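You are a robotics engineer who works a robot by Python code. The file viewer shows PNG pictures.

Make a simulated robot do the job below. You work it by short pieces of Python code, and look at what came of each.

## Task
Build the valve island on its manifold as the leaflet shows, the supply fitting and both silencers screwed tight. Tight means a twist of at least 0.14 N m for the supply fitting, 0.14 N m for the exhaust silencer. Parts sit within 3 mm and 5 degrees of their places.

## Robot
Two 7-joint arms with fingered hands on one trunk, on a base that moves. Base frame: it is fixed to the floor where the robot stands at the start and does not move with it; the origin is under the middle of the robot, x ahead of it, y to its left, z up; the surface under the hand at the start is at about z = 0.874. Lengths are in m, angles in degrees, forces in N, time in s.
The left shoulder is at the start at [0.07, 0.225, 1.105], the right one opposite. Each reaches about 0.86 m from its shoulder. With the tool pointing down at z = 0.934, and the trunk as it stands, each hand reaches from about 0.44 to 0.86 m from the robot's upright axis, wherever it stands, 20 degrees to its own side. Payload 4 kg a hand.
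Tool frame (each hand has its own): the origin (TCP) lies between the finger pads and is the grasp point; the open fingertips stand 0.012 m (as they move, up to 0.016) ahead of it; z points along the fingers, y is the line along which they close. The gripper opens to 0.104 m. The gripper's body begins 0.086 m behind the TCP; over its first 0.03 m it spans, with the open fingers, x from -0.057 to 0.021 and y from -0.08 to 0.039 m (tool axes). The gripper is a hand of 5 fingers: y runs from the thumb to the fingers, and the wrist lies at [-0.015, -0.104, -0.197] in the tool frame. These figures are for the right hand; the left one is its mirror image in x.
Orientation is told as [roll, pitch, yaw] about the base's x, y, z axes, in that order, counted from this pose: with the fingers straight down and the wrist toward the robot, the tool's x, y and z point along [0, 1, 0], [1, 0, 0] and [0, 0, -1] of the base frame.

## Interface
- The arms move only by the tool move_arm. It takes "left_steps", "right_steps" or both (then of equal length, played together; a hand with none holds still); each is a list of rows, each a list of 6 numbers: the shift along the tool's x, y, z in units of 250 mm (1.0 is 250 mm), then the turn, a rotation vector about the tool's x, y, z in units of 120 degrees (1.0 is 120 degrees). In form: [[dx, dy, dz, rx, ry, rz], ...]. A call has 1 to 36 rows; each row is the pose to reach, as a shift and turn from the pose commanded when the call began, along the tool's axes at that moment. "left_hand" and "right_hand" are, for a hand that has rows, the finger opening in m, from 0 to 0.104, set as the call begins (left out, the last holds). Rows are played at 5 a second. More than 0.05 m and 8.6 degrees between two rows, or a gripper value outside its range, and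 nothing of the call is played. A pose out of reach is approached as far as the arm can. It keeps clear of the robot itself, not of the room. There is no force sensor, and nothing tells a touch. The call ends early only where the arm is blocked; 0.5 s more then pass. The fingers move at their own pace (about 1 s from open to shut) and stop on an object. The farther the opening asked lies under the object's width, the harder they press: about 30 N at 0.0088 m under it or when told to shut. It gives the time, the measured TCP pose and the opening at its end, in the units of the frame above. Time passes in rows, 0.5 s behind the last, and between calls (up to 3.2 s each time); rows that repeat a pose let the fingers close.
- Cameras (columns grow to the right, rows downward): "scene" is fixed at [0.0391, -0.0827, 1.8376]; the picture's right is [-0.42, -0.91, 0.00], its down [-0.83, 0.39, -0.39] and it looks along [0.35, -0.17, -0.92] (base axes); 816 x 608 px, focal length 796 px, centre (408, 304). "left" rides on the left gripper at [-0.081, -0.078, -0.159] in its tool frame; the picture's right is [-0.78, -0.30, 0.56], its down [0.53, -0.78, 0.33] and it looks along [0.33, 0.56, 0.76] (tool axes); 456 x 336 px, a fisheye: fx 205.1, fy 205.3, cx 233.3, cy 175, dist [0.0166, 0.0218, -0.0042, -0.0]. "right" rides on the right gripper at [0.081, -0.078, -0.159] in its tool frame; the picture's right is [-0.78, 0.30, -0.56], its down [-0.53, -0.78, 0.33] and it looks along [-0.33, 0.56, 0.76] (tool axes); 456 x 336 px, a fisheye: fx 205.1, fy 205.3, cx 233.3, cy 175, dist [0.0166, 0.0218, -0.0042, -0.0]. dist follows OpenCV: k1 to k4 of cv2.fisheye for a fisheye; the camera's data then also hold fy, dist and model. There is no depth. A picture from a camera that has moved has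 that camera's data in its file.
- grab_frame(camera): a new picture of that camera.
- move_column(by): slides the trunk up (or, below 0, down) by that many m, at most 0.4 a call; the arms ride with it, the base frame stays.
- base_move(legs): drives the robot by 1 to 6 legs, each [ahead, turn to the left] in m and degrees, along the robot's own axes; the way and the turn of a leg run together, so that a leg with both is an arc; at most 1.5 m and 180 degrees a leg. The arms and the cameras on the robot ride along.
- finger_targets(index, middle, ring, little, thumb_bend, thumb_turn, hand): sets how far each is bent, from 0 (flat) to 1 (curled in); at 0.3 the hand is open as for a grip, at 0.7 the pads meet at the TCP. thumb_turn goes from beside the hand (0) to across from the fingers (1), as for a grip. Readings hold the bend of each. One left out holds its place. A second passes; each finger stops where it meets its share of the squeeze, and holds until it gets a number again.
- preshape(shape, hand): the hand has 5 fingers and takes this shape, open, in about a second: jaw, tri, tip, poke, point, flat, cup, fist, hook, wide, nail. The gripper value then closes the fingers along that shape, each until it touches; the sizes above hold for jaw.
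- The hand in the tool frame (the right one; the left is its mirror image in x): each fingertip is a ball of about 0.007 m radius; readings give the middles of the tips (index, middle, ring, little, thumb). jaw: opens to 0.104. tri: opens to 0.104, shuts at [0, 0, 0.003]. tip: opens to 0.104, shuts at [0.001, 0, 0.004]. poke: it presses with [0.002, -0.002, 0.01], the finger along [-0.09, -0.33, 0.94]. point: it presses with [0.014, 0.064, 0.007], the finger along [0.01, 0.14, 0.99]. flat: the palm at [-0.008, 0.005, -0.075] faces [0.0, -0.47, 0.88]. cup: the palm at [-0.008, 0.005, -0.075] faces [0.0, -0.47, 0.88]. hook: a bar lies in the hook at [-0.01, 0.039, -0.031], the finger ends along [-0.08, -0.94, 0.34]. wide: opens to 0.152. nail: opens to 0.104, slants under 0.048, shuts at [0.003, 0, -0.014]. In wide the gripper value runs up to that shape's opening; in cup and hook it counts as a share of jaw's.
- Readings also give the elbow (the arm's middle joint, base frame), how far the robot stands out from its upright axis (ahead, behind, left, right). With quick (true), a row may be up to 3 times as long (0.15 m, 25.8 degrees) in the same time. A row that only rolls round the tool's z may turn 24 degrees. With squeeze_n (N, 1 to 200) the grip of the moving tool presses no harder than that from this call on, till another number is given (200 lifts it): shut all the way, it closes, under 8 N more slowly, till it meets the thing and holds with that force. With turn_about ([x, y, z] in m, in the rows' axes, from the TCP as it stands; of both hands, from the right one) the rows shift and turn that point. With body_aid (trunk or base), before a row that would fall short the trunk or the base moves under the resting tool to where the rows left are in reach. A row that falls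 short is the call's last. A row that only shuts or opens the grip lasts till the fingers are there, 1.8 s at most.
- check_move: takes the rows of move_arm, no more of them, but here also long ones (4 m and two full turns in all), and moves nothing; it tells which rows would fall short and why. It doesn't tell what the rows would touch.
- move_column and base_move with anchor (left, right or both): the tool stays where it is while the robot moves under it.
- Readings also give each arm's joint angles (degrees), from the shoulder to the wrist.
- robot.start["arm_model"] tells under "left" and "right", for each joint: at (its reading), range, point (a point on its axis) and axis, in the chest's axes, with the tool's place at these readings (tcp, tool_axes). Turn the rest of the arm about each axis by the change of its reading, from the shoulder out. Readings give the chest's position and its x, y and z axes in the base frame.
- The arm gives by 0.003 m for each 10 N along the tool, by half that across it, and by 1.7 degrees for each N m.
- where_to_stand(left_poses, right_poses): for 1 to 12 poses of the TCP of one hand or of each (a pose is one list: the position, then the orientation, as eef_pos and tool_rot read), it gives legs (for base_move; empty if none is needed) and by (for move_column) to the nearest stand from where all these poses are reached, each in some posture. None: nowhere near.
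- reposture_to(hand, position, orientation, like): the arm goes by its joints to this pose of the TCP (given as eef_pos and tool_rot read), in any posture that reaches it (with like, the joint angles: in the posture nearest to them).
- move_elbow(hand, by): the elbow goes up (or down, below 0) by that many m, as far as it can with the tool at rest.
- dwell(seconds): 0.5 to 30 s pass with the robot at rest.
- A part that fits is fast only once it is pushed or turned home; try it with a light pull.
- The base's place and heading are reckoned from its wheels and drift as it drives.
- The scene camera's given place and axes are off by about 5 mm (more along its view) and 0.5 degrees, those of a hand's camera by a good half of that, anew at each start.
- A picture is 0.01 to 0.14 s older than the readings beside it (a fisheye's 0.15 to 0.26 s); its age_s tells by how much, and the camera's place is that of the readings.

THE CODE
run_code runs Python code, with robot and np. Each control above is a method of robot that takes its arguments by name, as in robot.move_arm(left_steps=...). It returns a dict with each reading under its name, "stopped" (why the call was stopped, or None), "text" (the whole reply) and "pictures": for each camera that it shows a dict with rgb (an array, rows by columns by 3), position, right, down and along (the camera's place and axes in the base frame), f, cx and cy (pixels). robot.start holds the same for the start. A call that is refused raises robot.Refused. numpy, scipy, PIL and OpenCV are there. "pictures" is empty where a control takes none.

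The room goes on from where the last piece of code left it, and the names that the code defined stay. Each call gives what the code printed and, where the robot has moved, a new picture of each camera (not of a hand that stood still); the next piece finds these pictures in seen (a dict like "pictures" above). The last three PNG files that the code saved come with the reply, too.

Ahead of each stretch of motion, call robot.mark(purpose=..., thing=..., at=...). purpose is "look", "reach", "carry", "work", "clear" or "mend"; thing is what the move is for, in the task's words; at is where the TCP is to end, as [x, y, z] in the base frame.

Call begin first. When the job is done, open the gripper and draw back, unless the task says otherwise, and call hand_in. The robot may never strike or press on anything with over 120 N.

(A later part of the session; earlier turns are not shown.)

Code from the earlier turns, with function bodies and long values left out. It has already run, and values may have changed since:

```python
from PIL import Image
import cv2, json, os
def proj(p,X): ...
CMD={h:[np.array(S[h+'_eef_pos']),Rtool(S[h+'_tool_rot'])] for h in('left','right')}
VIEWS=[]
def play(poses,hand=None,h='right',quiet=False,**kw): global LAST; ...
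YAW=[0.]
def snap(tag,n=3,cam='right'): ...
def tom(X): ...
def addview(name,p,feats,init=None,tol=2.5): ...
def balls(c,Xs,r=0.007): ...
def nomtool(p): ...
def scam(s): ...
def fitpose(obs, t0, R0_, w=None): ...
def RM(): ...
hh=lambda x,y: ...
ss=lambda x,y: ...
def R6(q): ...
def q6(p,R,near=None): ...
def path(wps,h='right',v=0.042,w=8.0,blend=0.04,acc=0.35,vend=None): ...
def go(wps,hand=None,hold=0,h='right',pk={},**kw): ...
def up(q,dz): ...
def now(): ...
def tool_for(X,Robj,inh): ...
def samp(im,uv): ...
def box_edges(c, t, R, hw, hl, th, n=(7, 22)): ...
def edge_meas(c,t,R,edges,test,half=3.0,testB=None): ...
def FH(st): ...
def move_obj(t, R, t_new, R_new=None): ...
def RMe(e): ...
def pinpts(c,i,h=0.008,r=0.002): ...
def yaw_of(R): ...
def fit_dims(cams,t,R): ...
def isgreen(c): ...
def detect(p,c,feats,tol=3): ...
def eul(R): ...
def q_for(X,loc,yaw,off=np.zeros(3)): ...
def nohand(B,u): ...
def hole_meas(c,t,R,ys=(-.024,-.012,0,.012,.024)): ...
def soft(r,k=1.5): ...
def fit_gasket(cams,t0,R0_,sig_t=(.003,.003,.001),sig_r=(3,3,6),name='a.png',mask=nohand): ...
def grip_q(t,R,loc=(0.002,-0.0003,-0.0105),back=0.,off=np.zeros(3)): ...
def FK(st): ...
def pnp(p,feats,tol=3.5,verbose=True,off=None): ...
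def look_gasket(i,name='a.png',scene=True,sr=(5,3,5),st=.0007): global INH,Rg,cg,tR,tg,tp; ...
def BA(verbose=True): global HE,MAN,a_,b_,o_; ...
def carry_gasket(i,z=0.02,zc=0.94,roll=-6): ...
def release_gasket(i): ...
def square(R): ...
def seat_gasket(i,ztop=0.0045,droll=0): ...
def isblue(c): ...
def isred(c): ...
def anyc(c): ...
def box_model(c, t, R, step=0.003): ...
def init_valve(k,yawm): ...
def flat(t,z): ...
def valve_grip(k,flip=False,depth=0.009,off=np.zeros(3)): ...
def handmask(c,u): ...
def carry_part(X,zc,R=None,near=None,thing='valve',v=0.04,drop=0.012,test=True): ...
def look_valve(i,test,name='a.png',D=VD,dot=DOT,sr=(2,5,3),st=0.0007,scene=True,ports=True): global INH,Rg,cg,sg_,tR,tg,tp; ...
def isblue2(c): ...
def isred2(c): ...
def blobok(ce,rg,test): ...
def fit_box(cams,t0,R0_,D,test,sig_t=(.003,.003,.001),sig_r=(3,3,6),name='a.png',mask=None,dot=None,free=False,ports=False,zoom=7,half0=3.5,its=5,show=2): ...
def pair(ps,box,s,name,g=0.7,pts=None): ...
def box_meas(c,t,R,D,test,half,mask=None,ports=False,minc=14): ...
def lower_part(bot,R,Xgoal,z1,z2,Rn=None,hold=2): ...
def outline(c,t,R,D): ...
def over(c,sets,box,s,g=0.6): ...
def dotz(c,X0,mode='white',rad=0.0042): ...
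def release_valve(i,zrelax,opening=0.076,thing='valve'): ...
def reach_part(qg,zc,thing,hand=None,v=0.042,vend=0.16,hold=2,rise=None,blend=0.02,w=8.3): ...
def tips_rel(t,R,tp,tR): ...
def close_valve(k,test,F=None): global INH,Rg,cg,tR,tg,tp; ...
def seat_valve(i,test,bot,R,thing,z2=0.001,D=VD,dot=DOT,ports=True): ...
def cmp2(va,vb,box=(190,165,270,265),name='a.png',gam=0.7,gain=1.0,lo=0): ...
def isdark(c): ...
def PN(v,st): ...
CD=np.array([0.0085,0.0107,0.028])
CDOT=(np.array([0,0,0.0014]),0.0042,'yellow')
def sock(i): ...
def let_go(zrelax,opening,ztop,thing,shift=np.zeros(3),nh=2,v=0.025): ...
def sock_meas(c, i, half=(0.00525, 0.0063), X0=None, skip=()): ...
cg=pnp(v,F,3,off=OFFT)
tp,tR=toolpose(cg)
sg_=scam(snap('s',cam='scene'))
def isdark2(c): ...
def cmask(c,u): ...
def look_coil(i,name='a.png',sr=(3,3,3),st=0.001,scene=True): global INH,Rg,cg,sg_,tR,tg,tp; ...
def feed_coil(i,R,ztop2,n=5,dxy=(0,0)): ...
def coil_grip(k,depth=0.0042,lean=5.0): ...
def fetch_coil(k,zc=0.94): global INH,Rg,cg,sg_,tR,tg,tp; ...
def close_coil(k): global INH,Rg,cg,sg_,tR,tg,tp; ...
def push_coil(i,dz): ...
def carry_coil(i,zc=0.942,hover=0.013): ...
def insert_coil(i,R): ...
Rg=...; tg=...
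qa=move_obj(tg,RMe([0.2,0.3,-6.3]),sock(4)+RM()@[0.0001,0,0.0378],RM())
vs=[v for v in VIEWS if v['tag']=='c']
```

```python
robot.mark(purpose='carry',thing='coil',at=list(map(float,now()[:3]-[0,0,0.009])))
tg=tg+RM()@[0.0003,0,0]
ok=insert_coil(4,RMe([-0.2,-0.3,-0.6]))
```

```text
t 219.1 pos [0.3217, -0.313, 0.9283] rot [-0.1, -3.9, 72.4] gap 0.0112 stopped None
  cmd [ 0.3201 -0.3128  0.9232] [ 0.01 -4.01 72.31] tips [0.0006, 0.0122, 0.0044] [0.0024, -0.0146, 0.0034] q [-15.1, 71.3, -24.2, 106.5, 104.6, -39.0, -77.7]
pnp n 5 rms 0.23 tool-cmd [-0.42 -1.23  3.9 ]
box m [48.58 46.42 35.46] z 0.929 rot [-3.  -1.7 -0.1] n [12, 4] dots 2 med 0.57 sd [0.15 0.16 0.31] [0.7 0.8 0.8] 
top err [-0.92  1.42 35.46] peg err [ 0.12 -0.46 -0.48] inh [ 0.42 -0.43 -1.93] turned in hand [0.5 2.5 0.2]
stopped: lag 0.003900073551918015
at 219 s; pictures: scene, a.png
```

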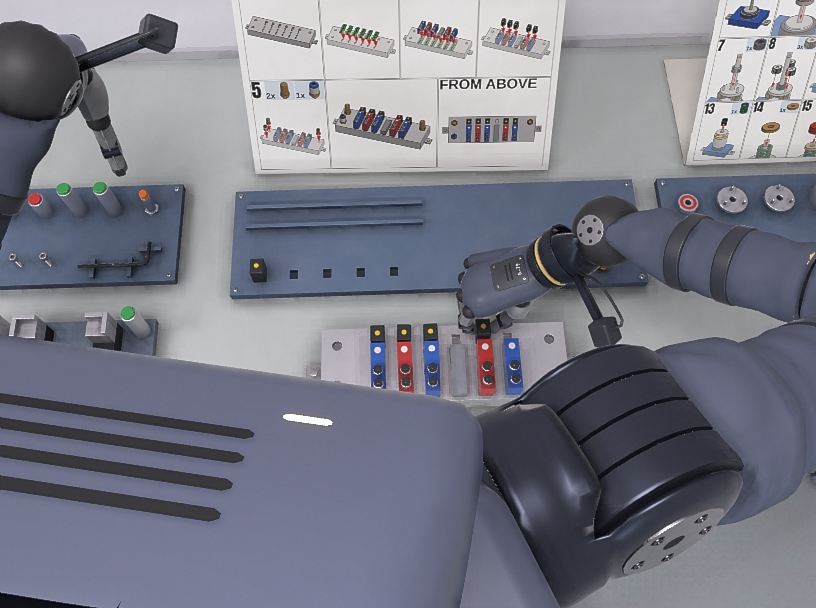

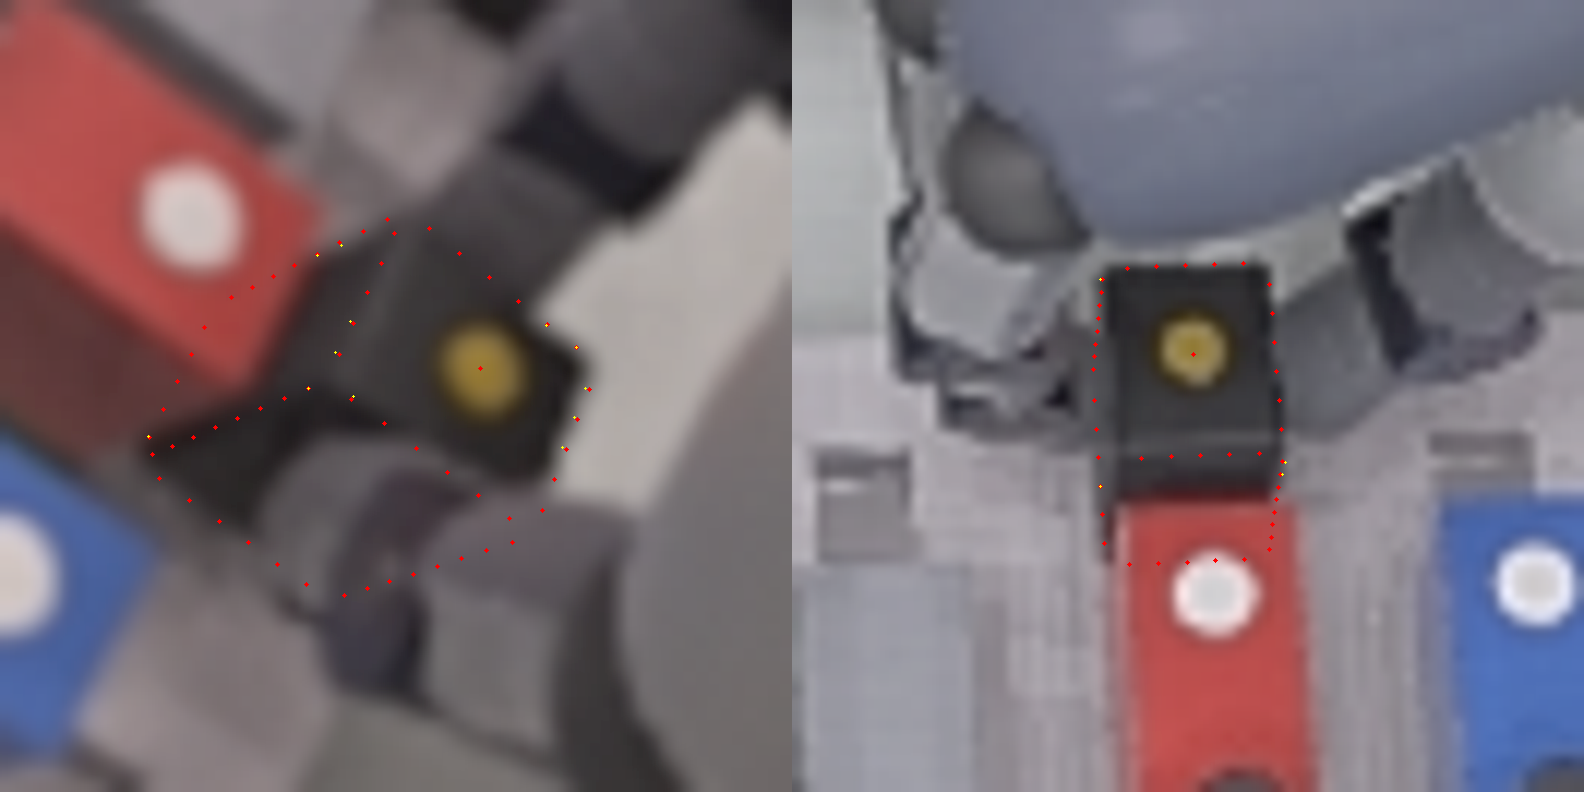

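```python
C0=[CMD['right'][0].copy(),CMD['right'][1].copy()]; q=now(); q[2]+=0.0036
CMD['right'][0]=q[:3].copy(); qa=move_obj(tg,RMe([-2.6,-1.2,-0.1]),sock(4)+RM()@[-0.0001,0.0006,0.0372],RM()); CMD['right']=C0
robot.mark(purpose='mend',thing='coil',at=list(map(float,qa[:3])))
r=play([(x[:3],R6(x)) for x in [up(q,0.0015),qa,qa,qa]]); YAW[0]=qa[3]; look_coil(4,sr=(1.5,1.5,3))
vs=[v for v in VIEWS if v['tag']=='c']; cmp2(vs[-2],vs[-1],(190,175,270,245),'c.png',gam=0.8,gain=1.8)
```

```text
t 220.0 pos [0.3187, -0.3138, 0.9285] rot [-2.7, -4.8, 72.6] gap 0.0112 stopped None
  cmd [ 0.3191 -0.3132  0.9286] [-2.71 -4.94 72.65] tips [0.0006, 0.0122, 0.0044] [0.0006, -0.0152, 0.0032] q [-19.3, 72.6, -22.1, 108.0, 106.7, -35.0, -81.5]
pnp n 4 rms 0.25 tool-cmd [-2.   -1.66 -0.09]
box m [50.04 44.5  35.86] z 0.9294 rot [ 1.2 -0.8  2.7] n [12, 5] dots 2 med 0.41 sd [0.15 0.17 0.28] [0.8 0.7 1.2] 
top err [ 0.54 -0.5  35.86] peg err [ 1.01  0.26 -0.13] inh [ 0.27 -0.14 -0.92] turned in hand [ 0.3 -1.3 -2.9]
at 220 s; pictures: scene, a.png, c.png
```

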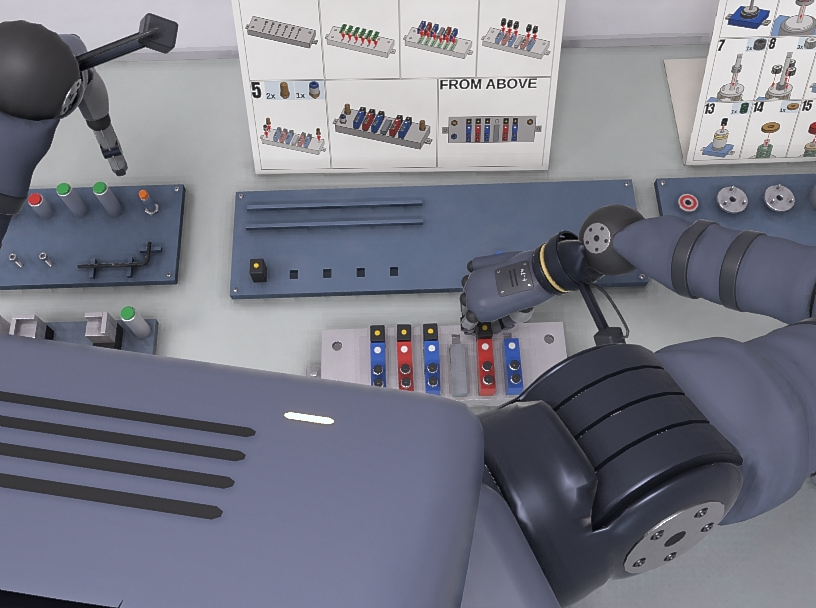

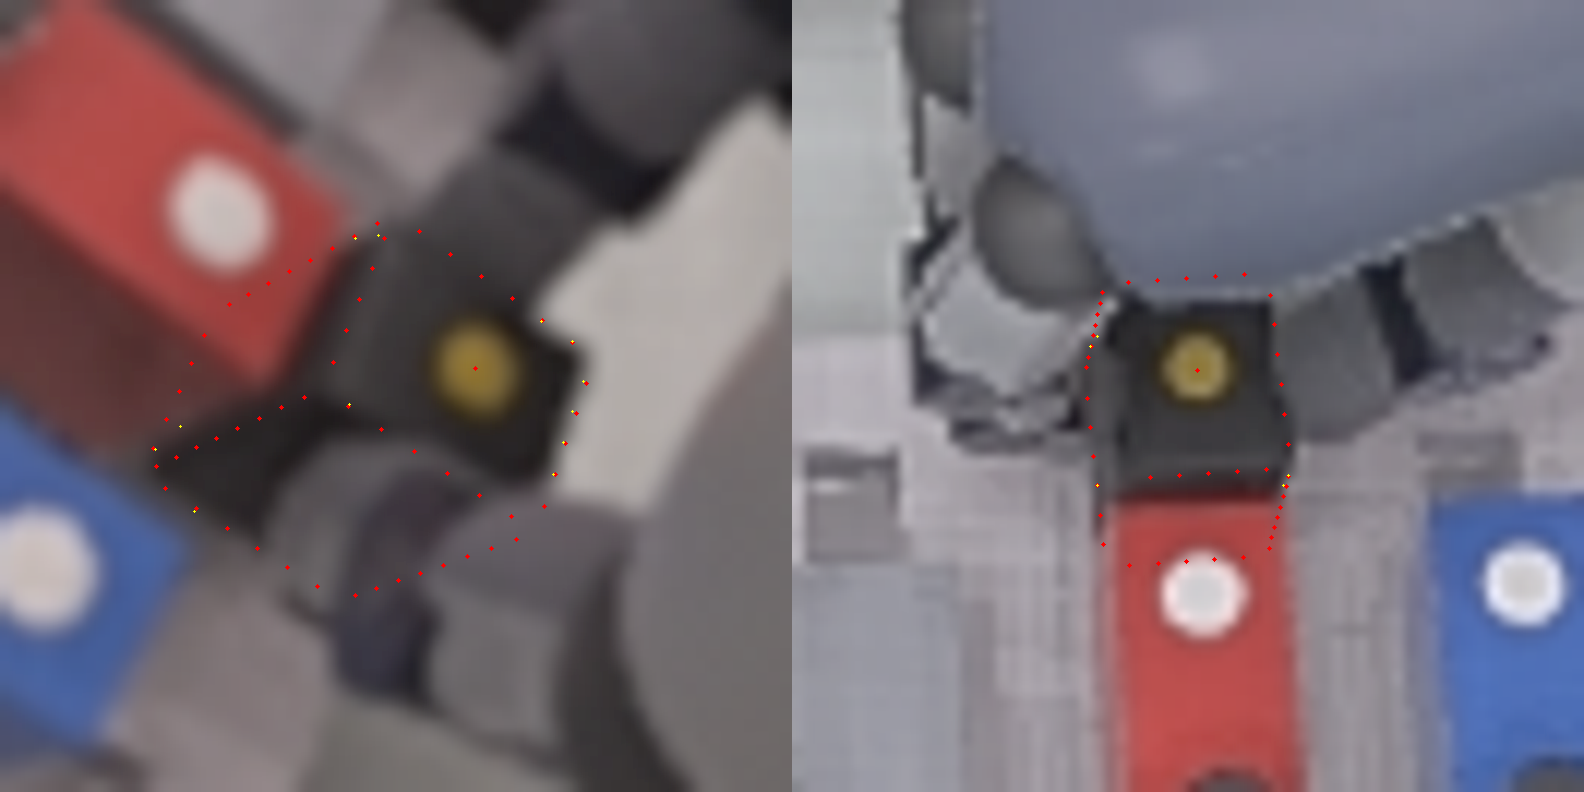

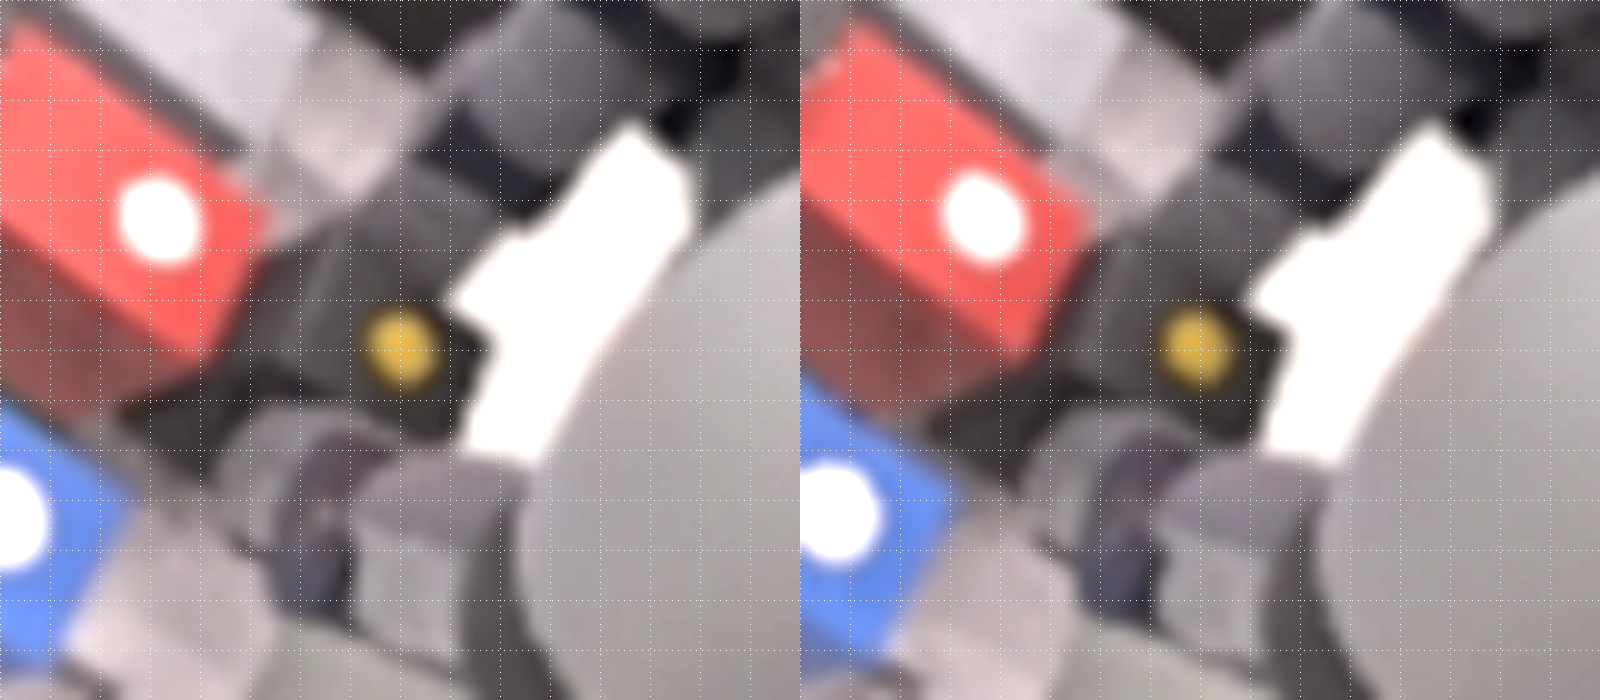

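```python
Rr=RMe([0.8,-0.2,2.3])
qa=move_obj(tg,Rr,sock(4)+RM()@[0,0.0001,0.0365],RM()); qb=move_obj(tg,Rr,sock(4)+RM()@[0,0.0001,0.0325],RM())
robot.mark(purpose='carry',thing='coil',at=list(map(float,qb[:3])))
Q=[qa,qa]+[qa+(qb-qa)*(k+1)/4 for k in range(4)]+[qb]
r=play([(x[:3],R6(x)) for x in Q]); YAW[0]=qb[3]; look_coil(4,sr=(1.5,1.5,3))
vs=[v for v in VIEWS if v['tag']=='c']; cmp2(vs[-2],vs[-1],(190,175,270,245),'c.png',gam=0.8,gain=1.8)
```

```text
t 221.5 pos [0.3194, -0.313, 0.9282] rot [-2.0, -5.6, 70.4] gap 0.0115 stopped None
  cmd [ 0.32   -0.3131  0.9253] [-1.92 -5.19 70.28] tips [0.0006, 0.0122, 0.0044] [0.0001, -0.0153, 0.003] q [-19.6, 72.2, -21.8, 107.6, 107.4, -34.2, -80.4]
pnp n 5 rms 0.23 tool-cmd [-1.28 -0.9   2.19]
box m [48.72 45.74 35.94] z 0.9295 rot [0.6 0.  2.9] n [12, 7] dots 2 med 0.55 sd [0.15 0.17 0.29] [0.7 0.7 1.1] 
top err [-0.78  0.74 35.94] peg err [-0.82  1.14 -0.06] inh [ 0.04 -0.2  -2.09] turned in hand [-0.3  0.  -2.3]
at 222 s; pictures: scene, a.png, c.png
```

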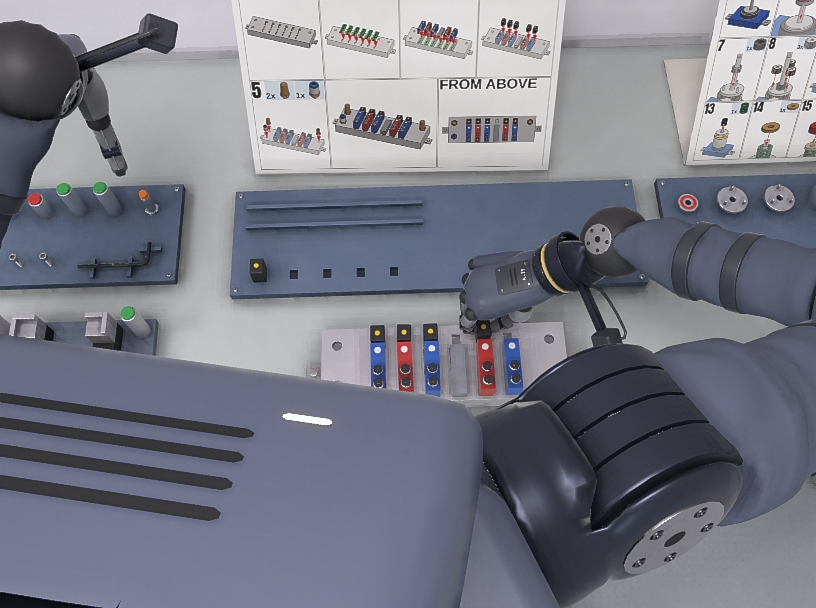

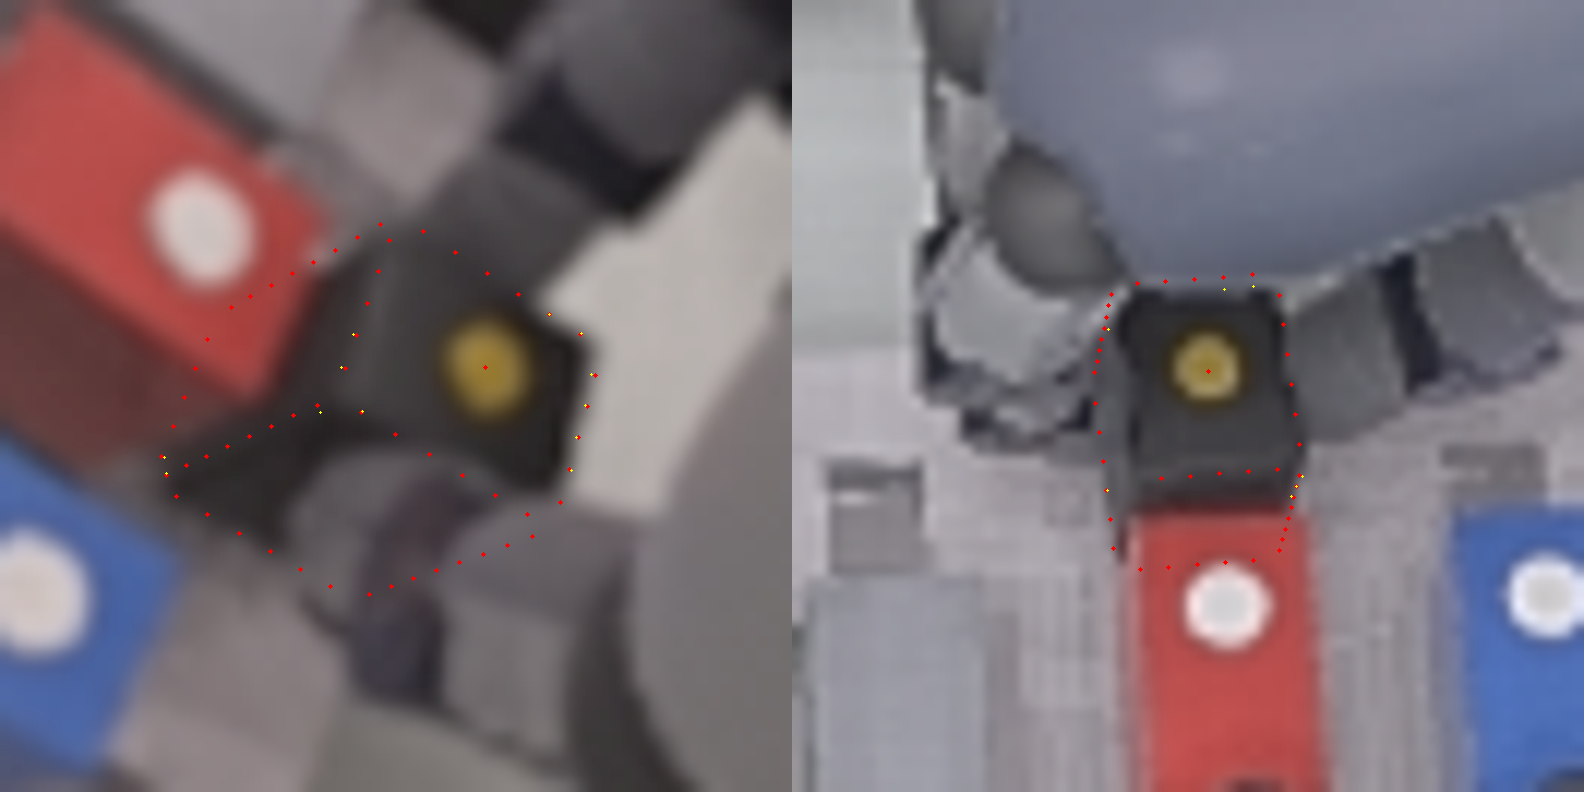

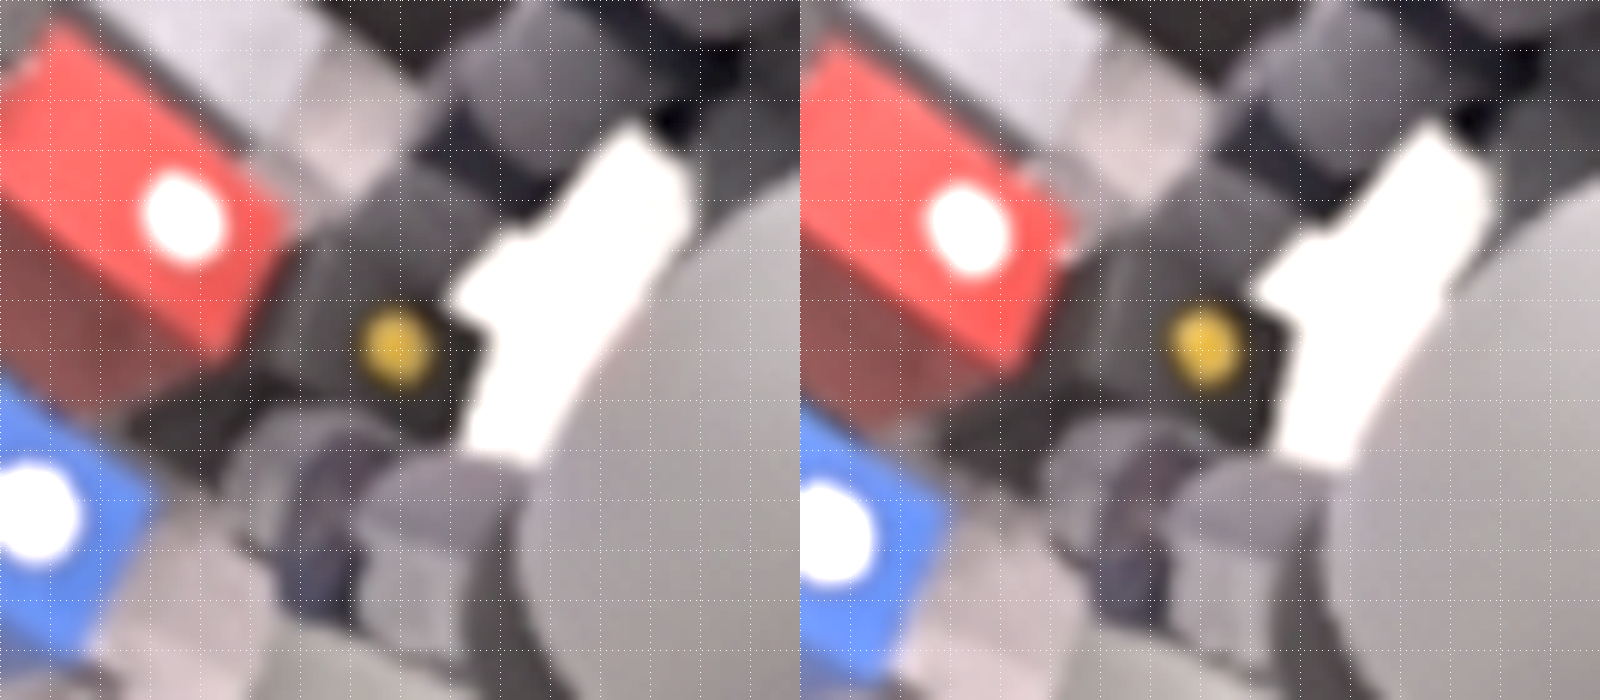

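```python
def coil_over(c,t,R,size=44,z=20,gain=1.6,gam=0.7,cen=None):
    u=proj(c,t+R@[0,0,-0.016] if cen is None else cen); box=(int(u[0]-size/2),int(u[1]-size/2),int(u[0]-size/2)+size,int(u[1]-size/2)+size)
    im=np.array(Image.fromarray(c['rgb']).crop(box).resize((size*z,size*z),Image.BICUBIC)); im=(255*np.clip(im*gain/255.,0,1)**gam).astype(np.uint8)
    C=[t+R@(np.array([sx,sy,-sz])*CD) for sz in (0,1) for sx,sy in ((-1,-1),(1,-1),(1,1),(-1,1))]
    E=[(0,1),(1,2),(2,3),(3,0),(4,5),(5,6),(6,7),(7,4),(0,4),(1,5),(2,6),(3,7)]
    for a,b in E:
        for s in np.linspace(0,1,12):
            p=(proj(c,C[a]*(1-s)+C[b]*s)-box[:2])*z; cv2.circle(im,(int(p[0]),int(p[1])),2,(0,255,0) if a>3 else (255,255,255),-1)
    p=(proj(c,t+R@CDOT[0])-box[:2])*z; cv2.circle(im,(int(p[0]),int(p[1])),3,(255,0,0),-1)
    return im
T=sock(4)+[0,0,0.0359]
s8=scam(snap('s',8,'scene'))
vs=[v for v in VIEWS if v['tag']=='c']
Image.fromarray(np.hstack([coil_over(cg,T,RM()),coil_over(s8,T,RM(),size=40,z=22,gain=1.2)])).save('a.png')
print(len(vs),[np.round(tom(v['cmd'][0])*1000).tolist() for v in vs])
```

```text
16 [[-84.0, 45.0, 40.0], [-84.0, 45.0, 32.0], [-83.0, 46.0, 24.0], [-83.0, 46.0, 21.0], [-50.0, 46.0, 39.0], [-50.0, 46.0, 30.0], [-50.0, 46.0, 23.0], [-18.0, 46.0, 40.0], [-19.0, 46.0, 30.0], [-19.0, 46.0, 24.0], [47.0, 46.0, 39.0], [47.0, 47.0, 36.0], [46.0, 47.0, 36.0], [47.0, 47.0, 30.0], [47.0, 46.0, 35.0], [47.0, 47.0, 32.0]]
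at 222 s; pictures: a.png
```

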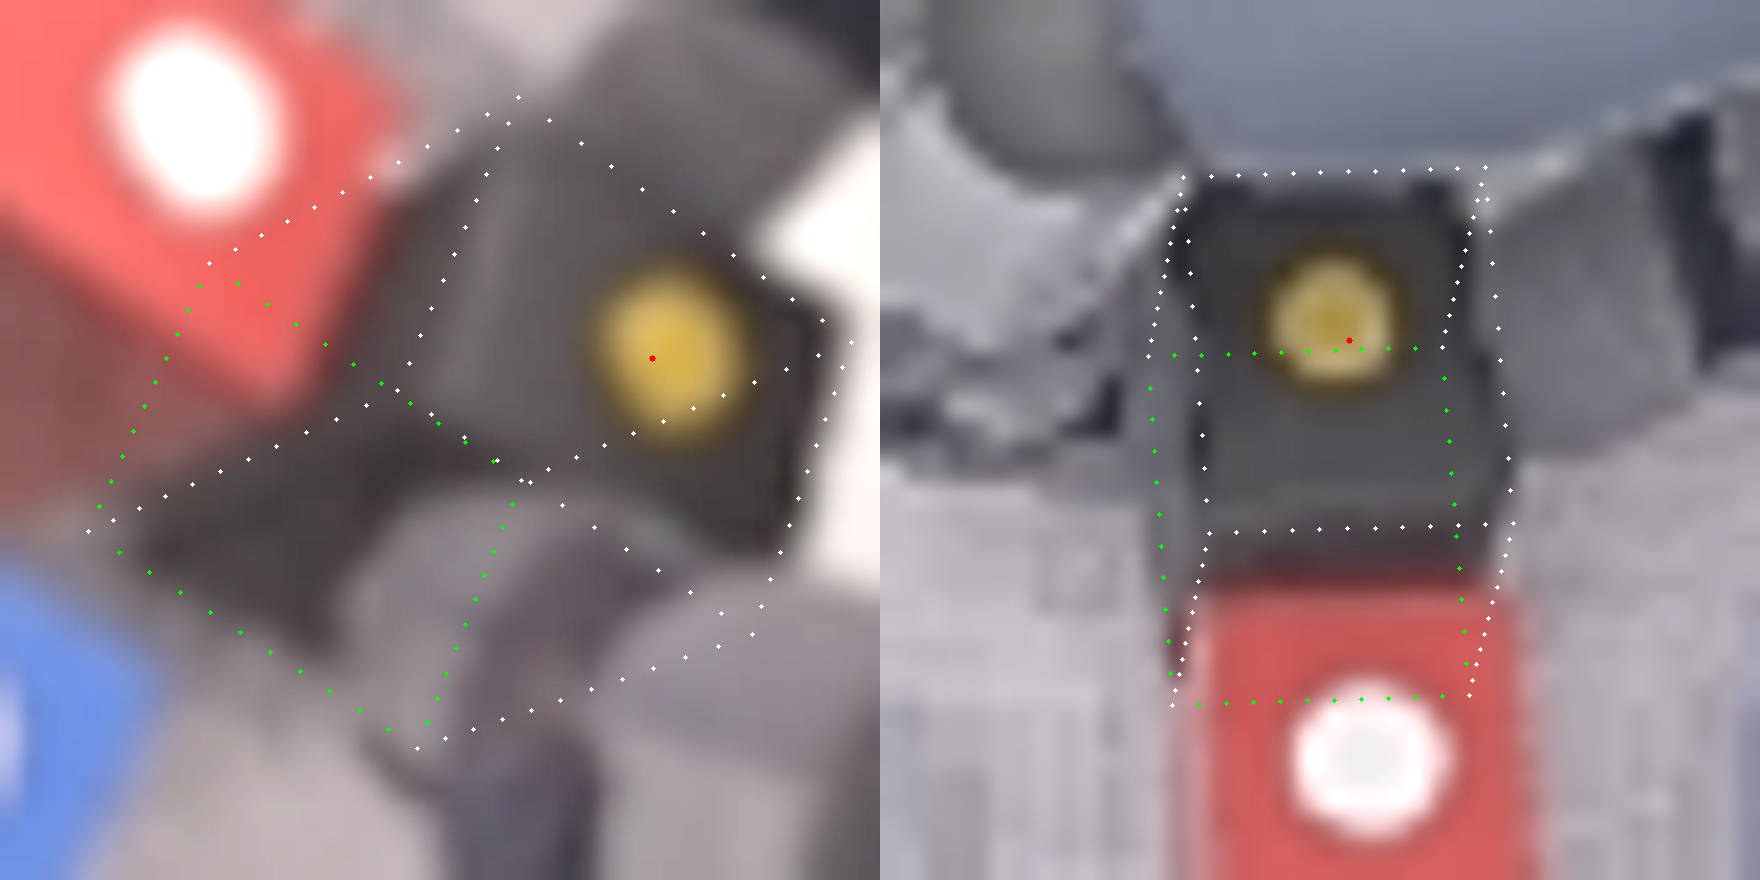

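```python
C0=[CMD['right'][0].copy(),CMD['right'][1].copy()]; q=now(); q[2]+=0.002
CMD['right'][0]=q[:3].copy(); qa=move_obj(tg,RMe([0.3,0,2.2]),sock(4)+RM()@[0,0,0.0386],RM()); CMD['right']=C0
robot.mark(purpose='mend',thing='coil',at=list(map(float,qa[:3])))
r=play([(x[:3],R6(x)) for x in [up(q,0.004),up(qa,0.004),up(qa,0.002),qa,qa]]); YAW[0]=qa[3]; look_coil(4,sr=(1.5,1.5,3))
T=sock(4)+[0,0,tom(tg)[2]]; s8=scam(snap('s',8,'scene'))
Image.fromarray(np.hstack([coil_over(cg,T,RM()),coil_over(s8,T,RM(),size=40,z=22,gain=1.2)])).save('a.png')
```

```text
t 222.7 pos [0.3187, -0.3137, 0.9303] rot [-1.9, -5.4, 68.3] gap 0.0114 stopped None
  cmd [ 0.319  -0.3136  0.9299] [-1.62 -5.2  68.05] tips [0.0014, 0.0128, 0.005] [0.0001, -0.0153, 0.003] q [-21.3, 73.3, -21.3, 108.8, 107.4, -31.6, -78.5]
pnp n 5 rms 0.25 tool-cmd [-0.93 -0.67  0.19]
box m [49.27 45.46 38.27] z 0.9318 rot [ 0.5 -0.2  3.2] n [12, 12] dots 2 med 0.35 sd [0.14 0.16 0.29] [0.8 0.7 0.8] 
top err [-0.23  0.46 38.27] peg err [-0.14  0.76  2.27] inh [-0.12 -0.33 -1.77] turned in hand [-0.   0.2 -2.4]
at 223 s; pictures: scene, a.png
```

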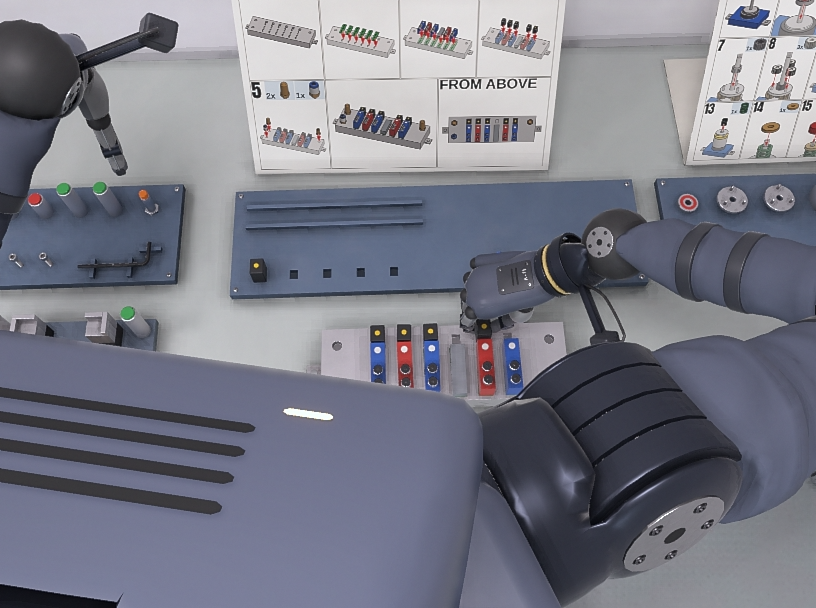

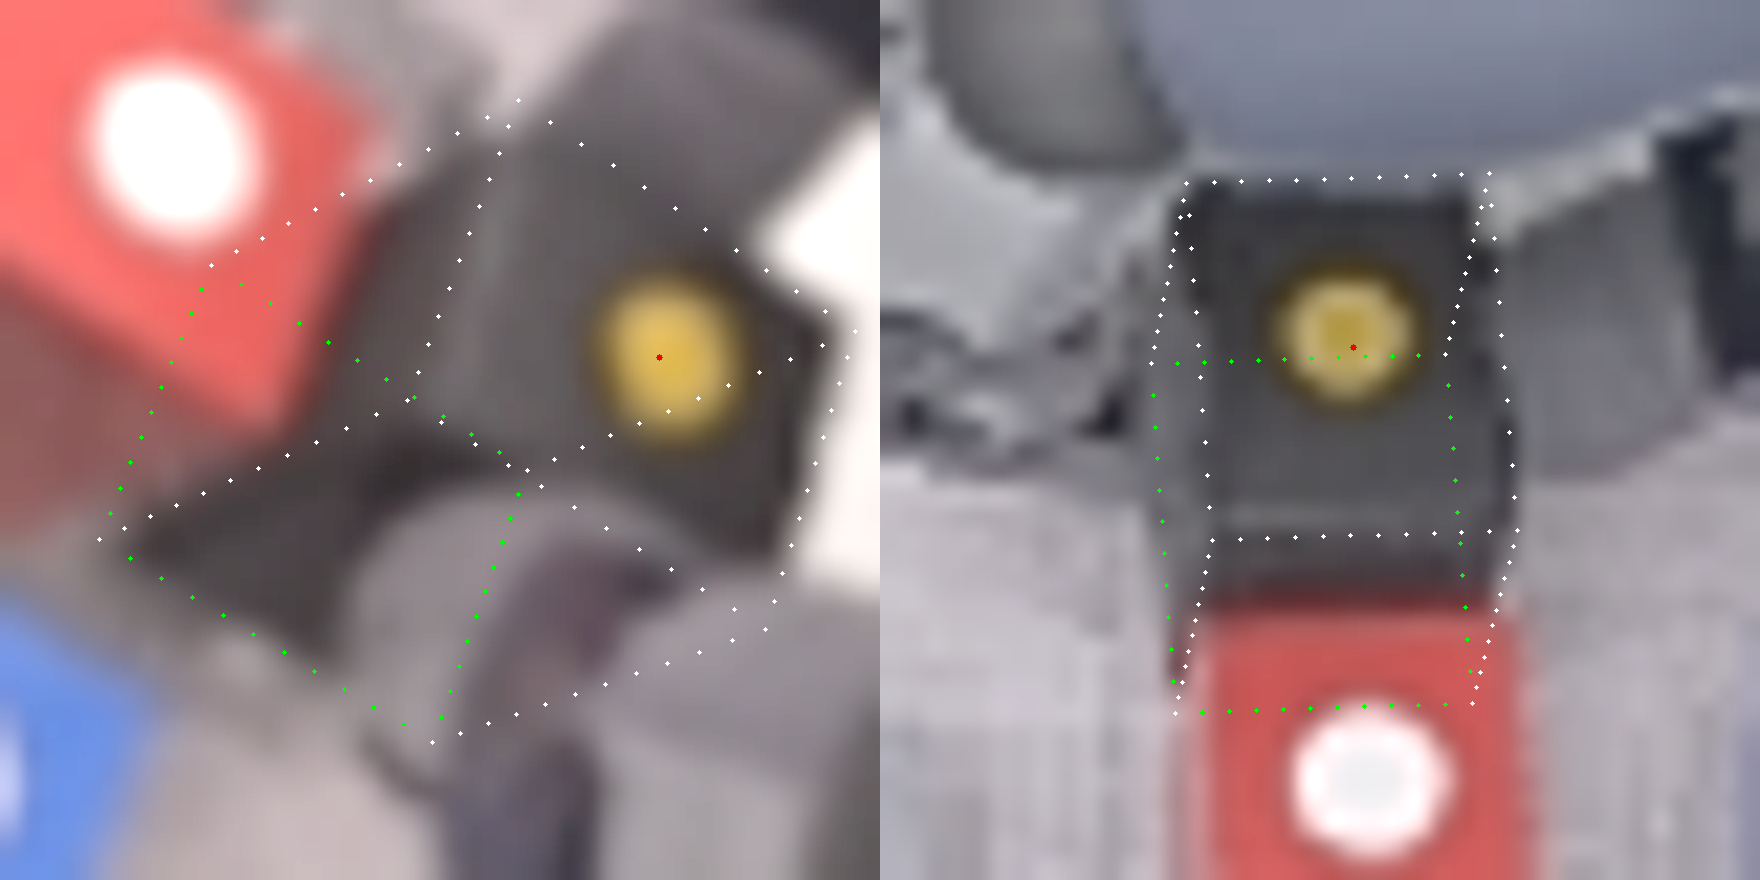

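```python
Rr=RMe([0.3,-0.1,3.0])
qa=move_obj(tg,Rr,sock(4)+RM()@[0.0001,-0.0001,0.0378],RM()); qb=move_obj(tg,Rr,sock(4)+RM()@[0.0001,-0.0001,0.0330],RM())
robot.mark(purpose='carry',thing='coil',at=list(map(float,qb[:3])))
Q=[qa,qa]+[qa+(qb-qa)*(k+1)/4 for k in range(4)]+[qb]
r=play([(x[:3],R6(x)) for x in Q]); YAW[0]=qb[3]; look_coil(4,sr=(1.5,1.5,3))
T=sock(4)+[0,0,tom(tg)[2]]; s8=scam(snap('s',8,'scene'))
Image.fromarray(np.hstack([coil_over(cg,T,RM()),coil_over(s8,T,RM(),size=40,z=22,gain=1.2)])).save('a.png')
```

```text
t 224.2 pos [0.3189, -0.3136, 0.9254] rot [-1.5, -5.4, 65.3] gap 0.0107 stopped None
  cmd [ 0.3184 -0.3137  0.9246] [-1.32 -5.29 65.03] tips [0.0029, 0.0121, 0.0038] [0.0023, -0.0151, 0.0028] q [-22.0, 73.1, -21.5, 108.7, 106.7, -29.3, -76.1]
pnp n 5 rms 0.22 tool-cmd [-0.6  -0.91  0.37]
box m [50.16 44.11 33.26] z 0.9268 rot [ 0.4 -0.9  3.4] n [9, 1] dots 2 med 0.46 sd [0.19 0.22 0.38] [0.9 0.9 1.6] 
top err [ 0.66 -0.89 33.26] peg err [ 1.22 -0.58 -2.73] inh [ 1.1  -0.78 -1.94] turned in hand [ 0.7 -0.3 -3.1]
at 224 s; pictures: scene, right, a.png
```

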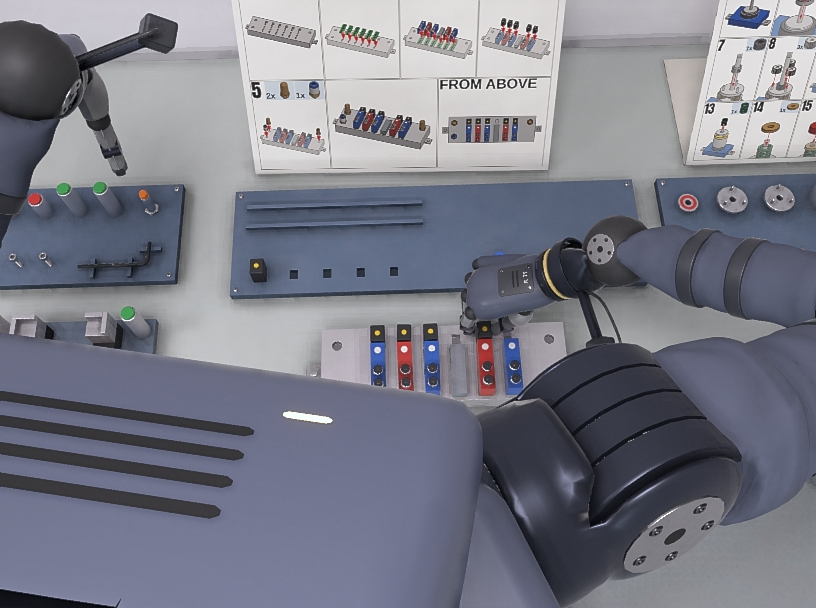

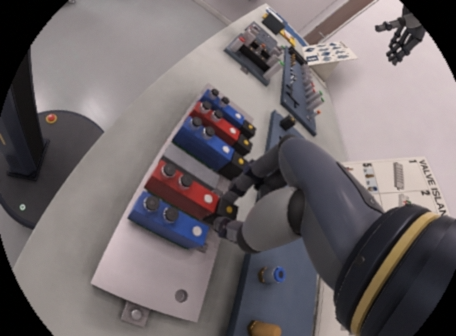

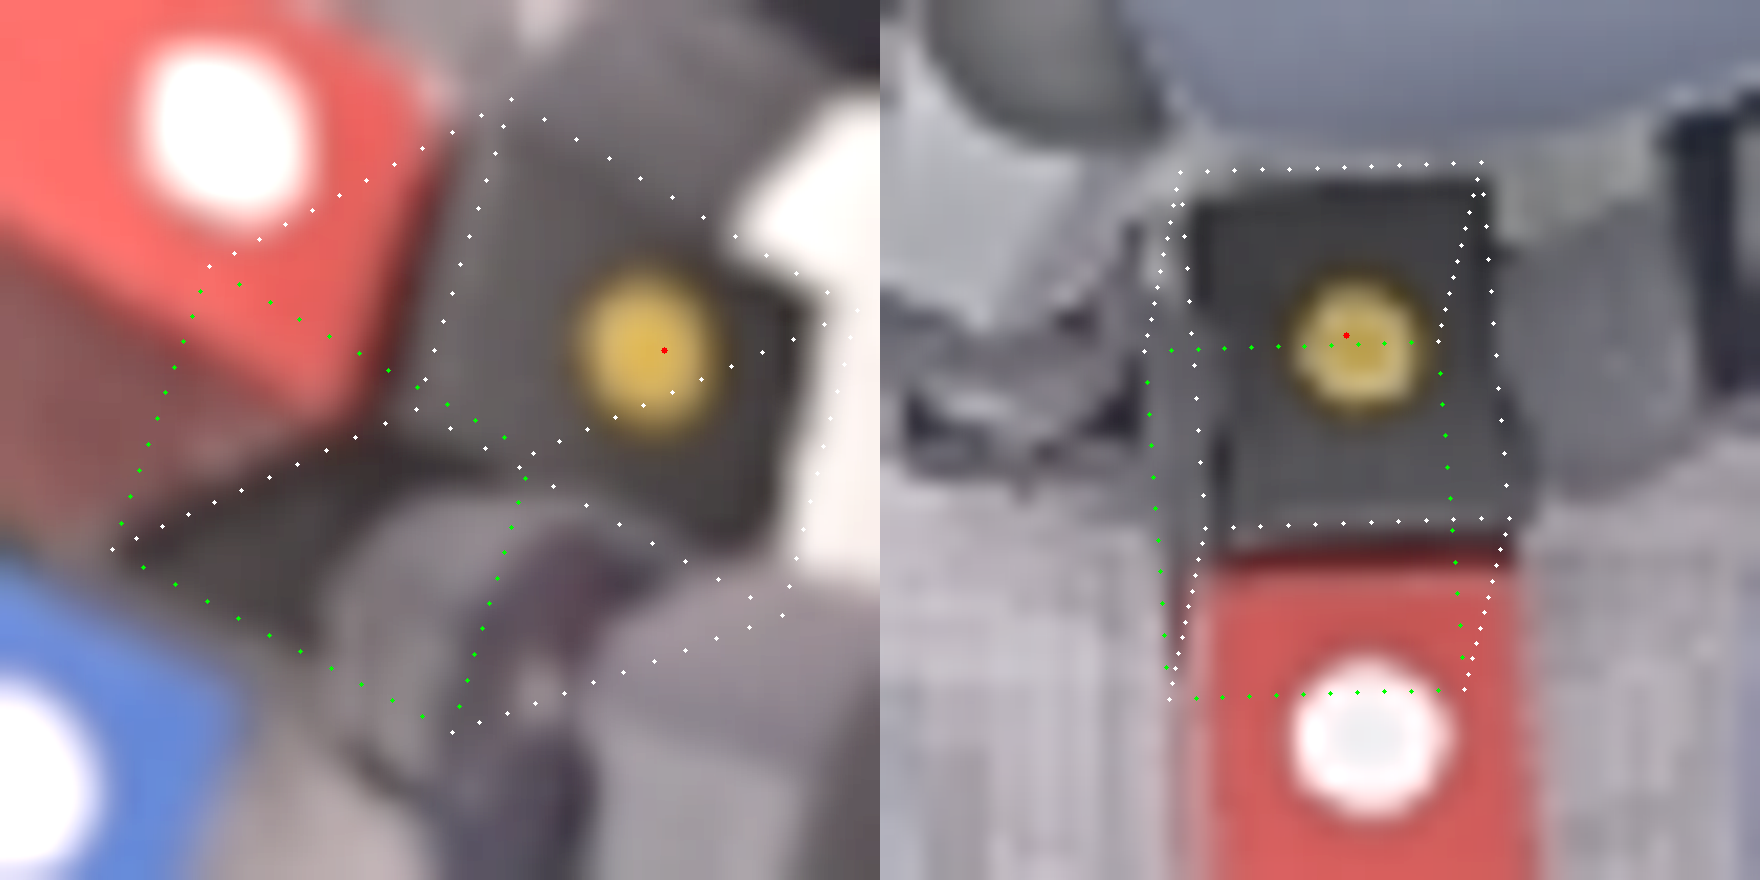

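```python
qb=move_obj(tg,RMe([0.2,-0.3,2.0]),sock(4)+RM()@[0.0002,-0.0003,0.0250],RM()); q=now()
robot.mark(purpose='work',thing='coil',at=list(map(float,qb[:3])))
Q=[q+(qb-q)*(k+1)/4 for k in range(4)]+[qb]
r=play([(x[:3],R6(x)) for x in Q]); YAW[0]=qb[3]; look_coil(4,sr=(1.5,1.5,3)); print(tp)
T=sock(4)+[0,0,0.028]; s8=scam(snap('s',8,'scene'))
Image.fromarray(np.hstack([coil_over(cg,T,RM()),coil_over(s8,T,RM(),size=40,z=22,gain=1.2)])).save('a.png')
```

```text
t 225.5 pos [0.3185, -0.3137, 0.9198] rot [-1.1, -5.5, 63.1] gap 0.0113 stopped None
  cmd [ 0.3192 -0.3136  0.9164] [-1.1  -5.58 63.  ] tips [0.0005, 0.0124, 0.0038] [-0.0001, -0.0155, 0.0026] q [-21.8, 72.3, -22.3, 108.2, 105.6, -28.0, -74.2]
pnp n 5 rms 0.32 tool-cmd [-0.89 -1.04  3.24]
box m [49.52 45.1  28.05] z 0.9216 rot [-0.8 -2.   3.1] n [10, 1] dots 2 med 0.54 sd [0.19 0.23 0.36] [1.3 0.6 1.6] 
top err [ 0.02  0.1  28.05] peg err [ 1.31 -0.31 -7.92] inh [ 0.56 -0.33 -2.05] turned in hand [ 1.2  0.9 -1.9]
[ 0.3183 -0.3146  0.9196]
at 225 s; pictures: scene, right, a.png
```

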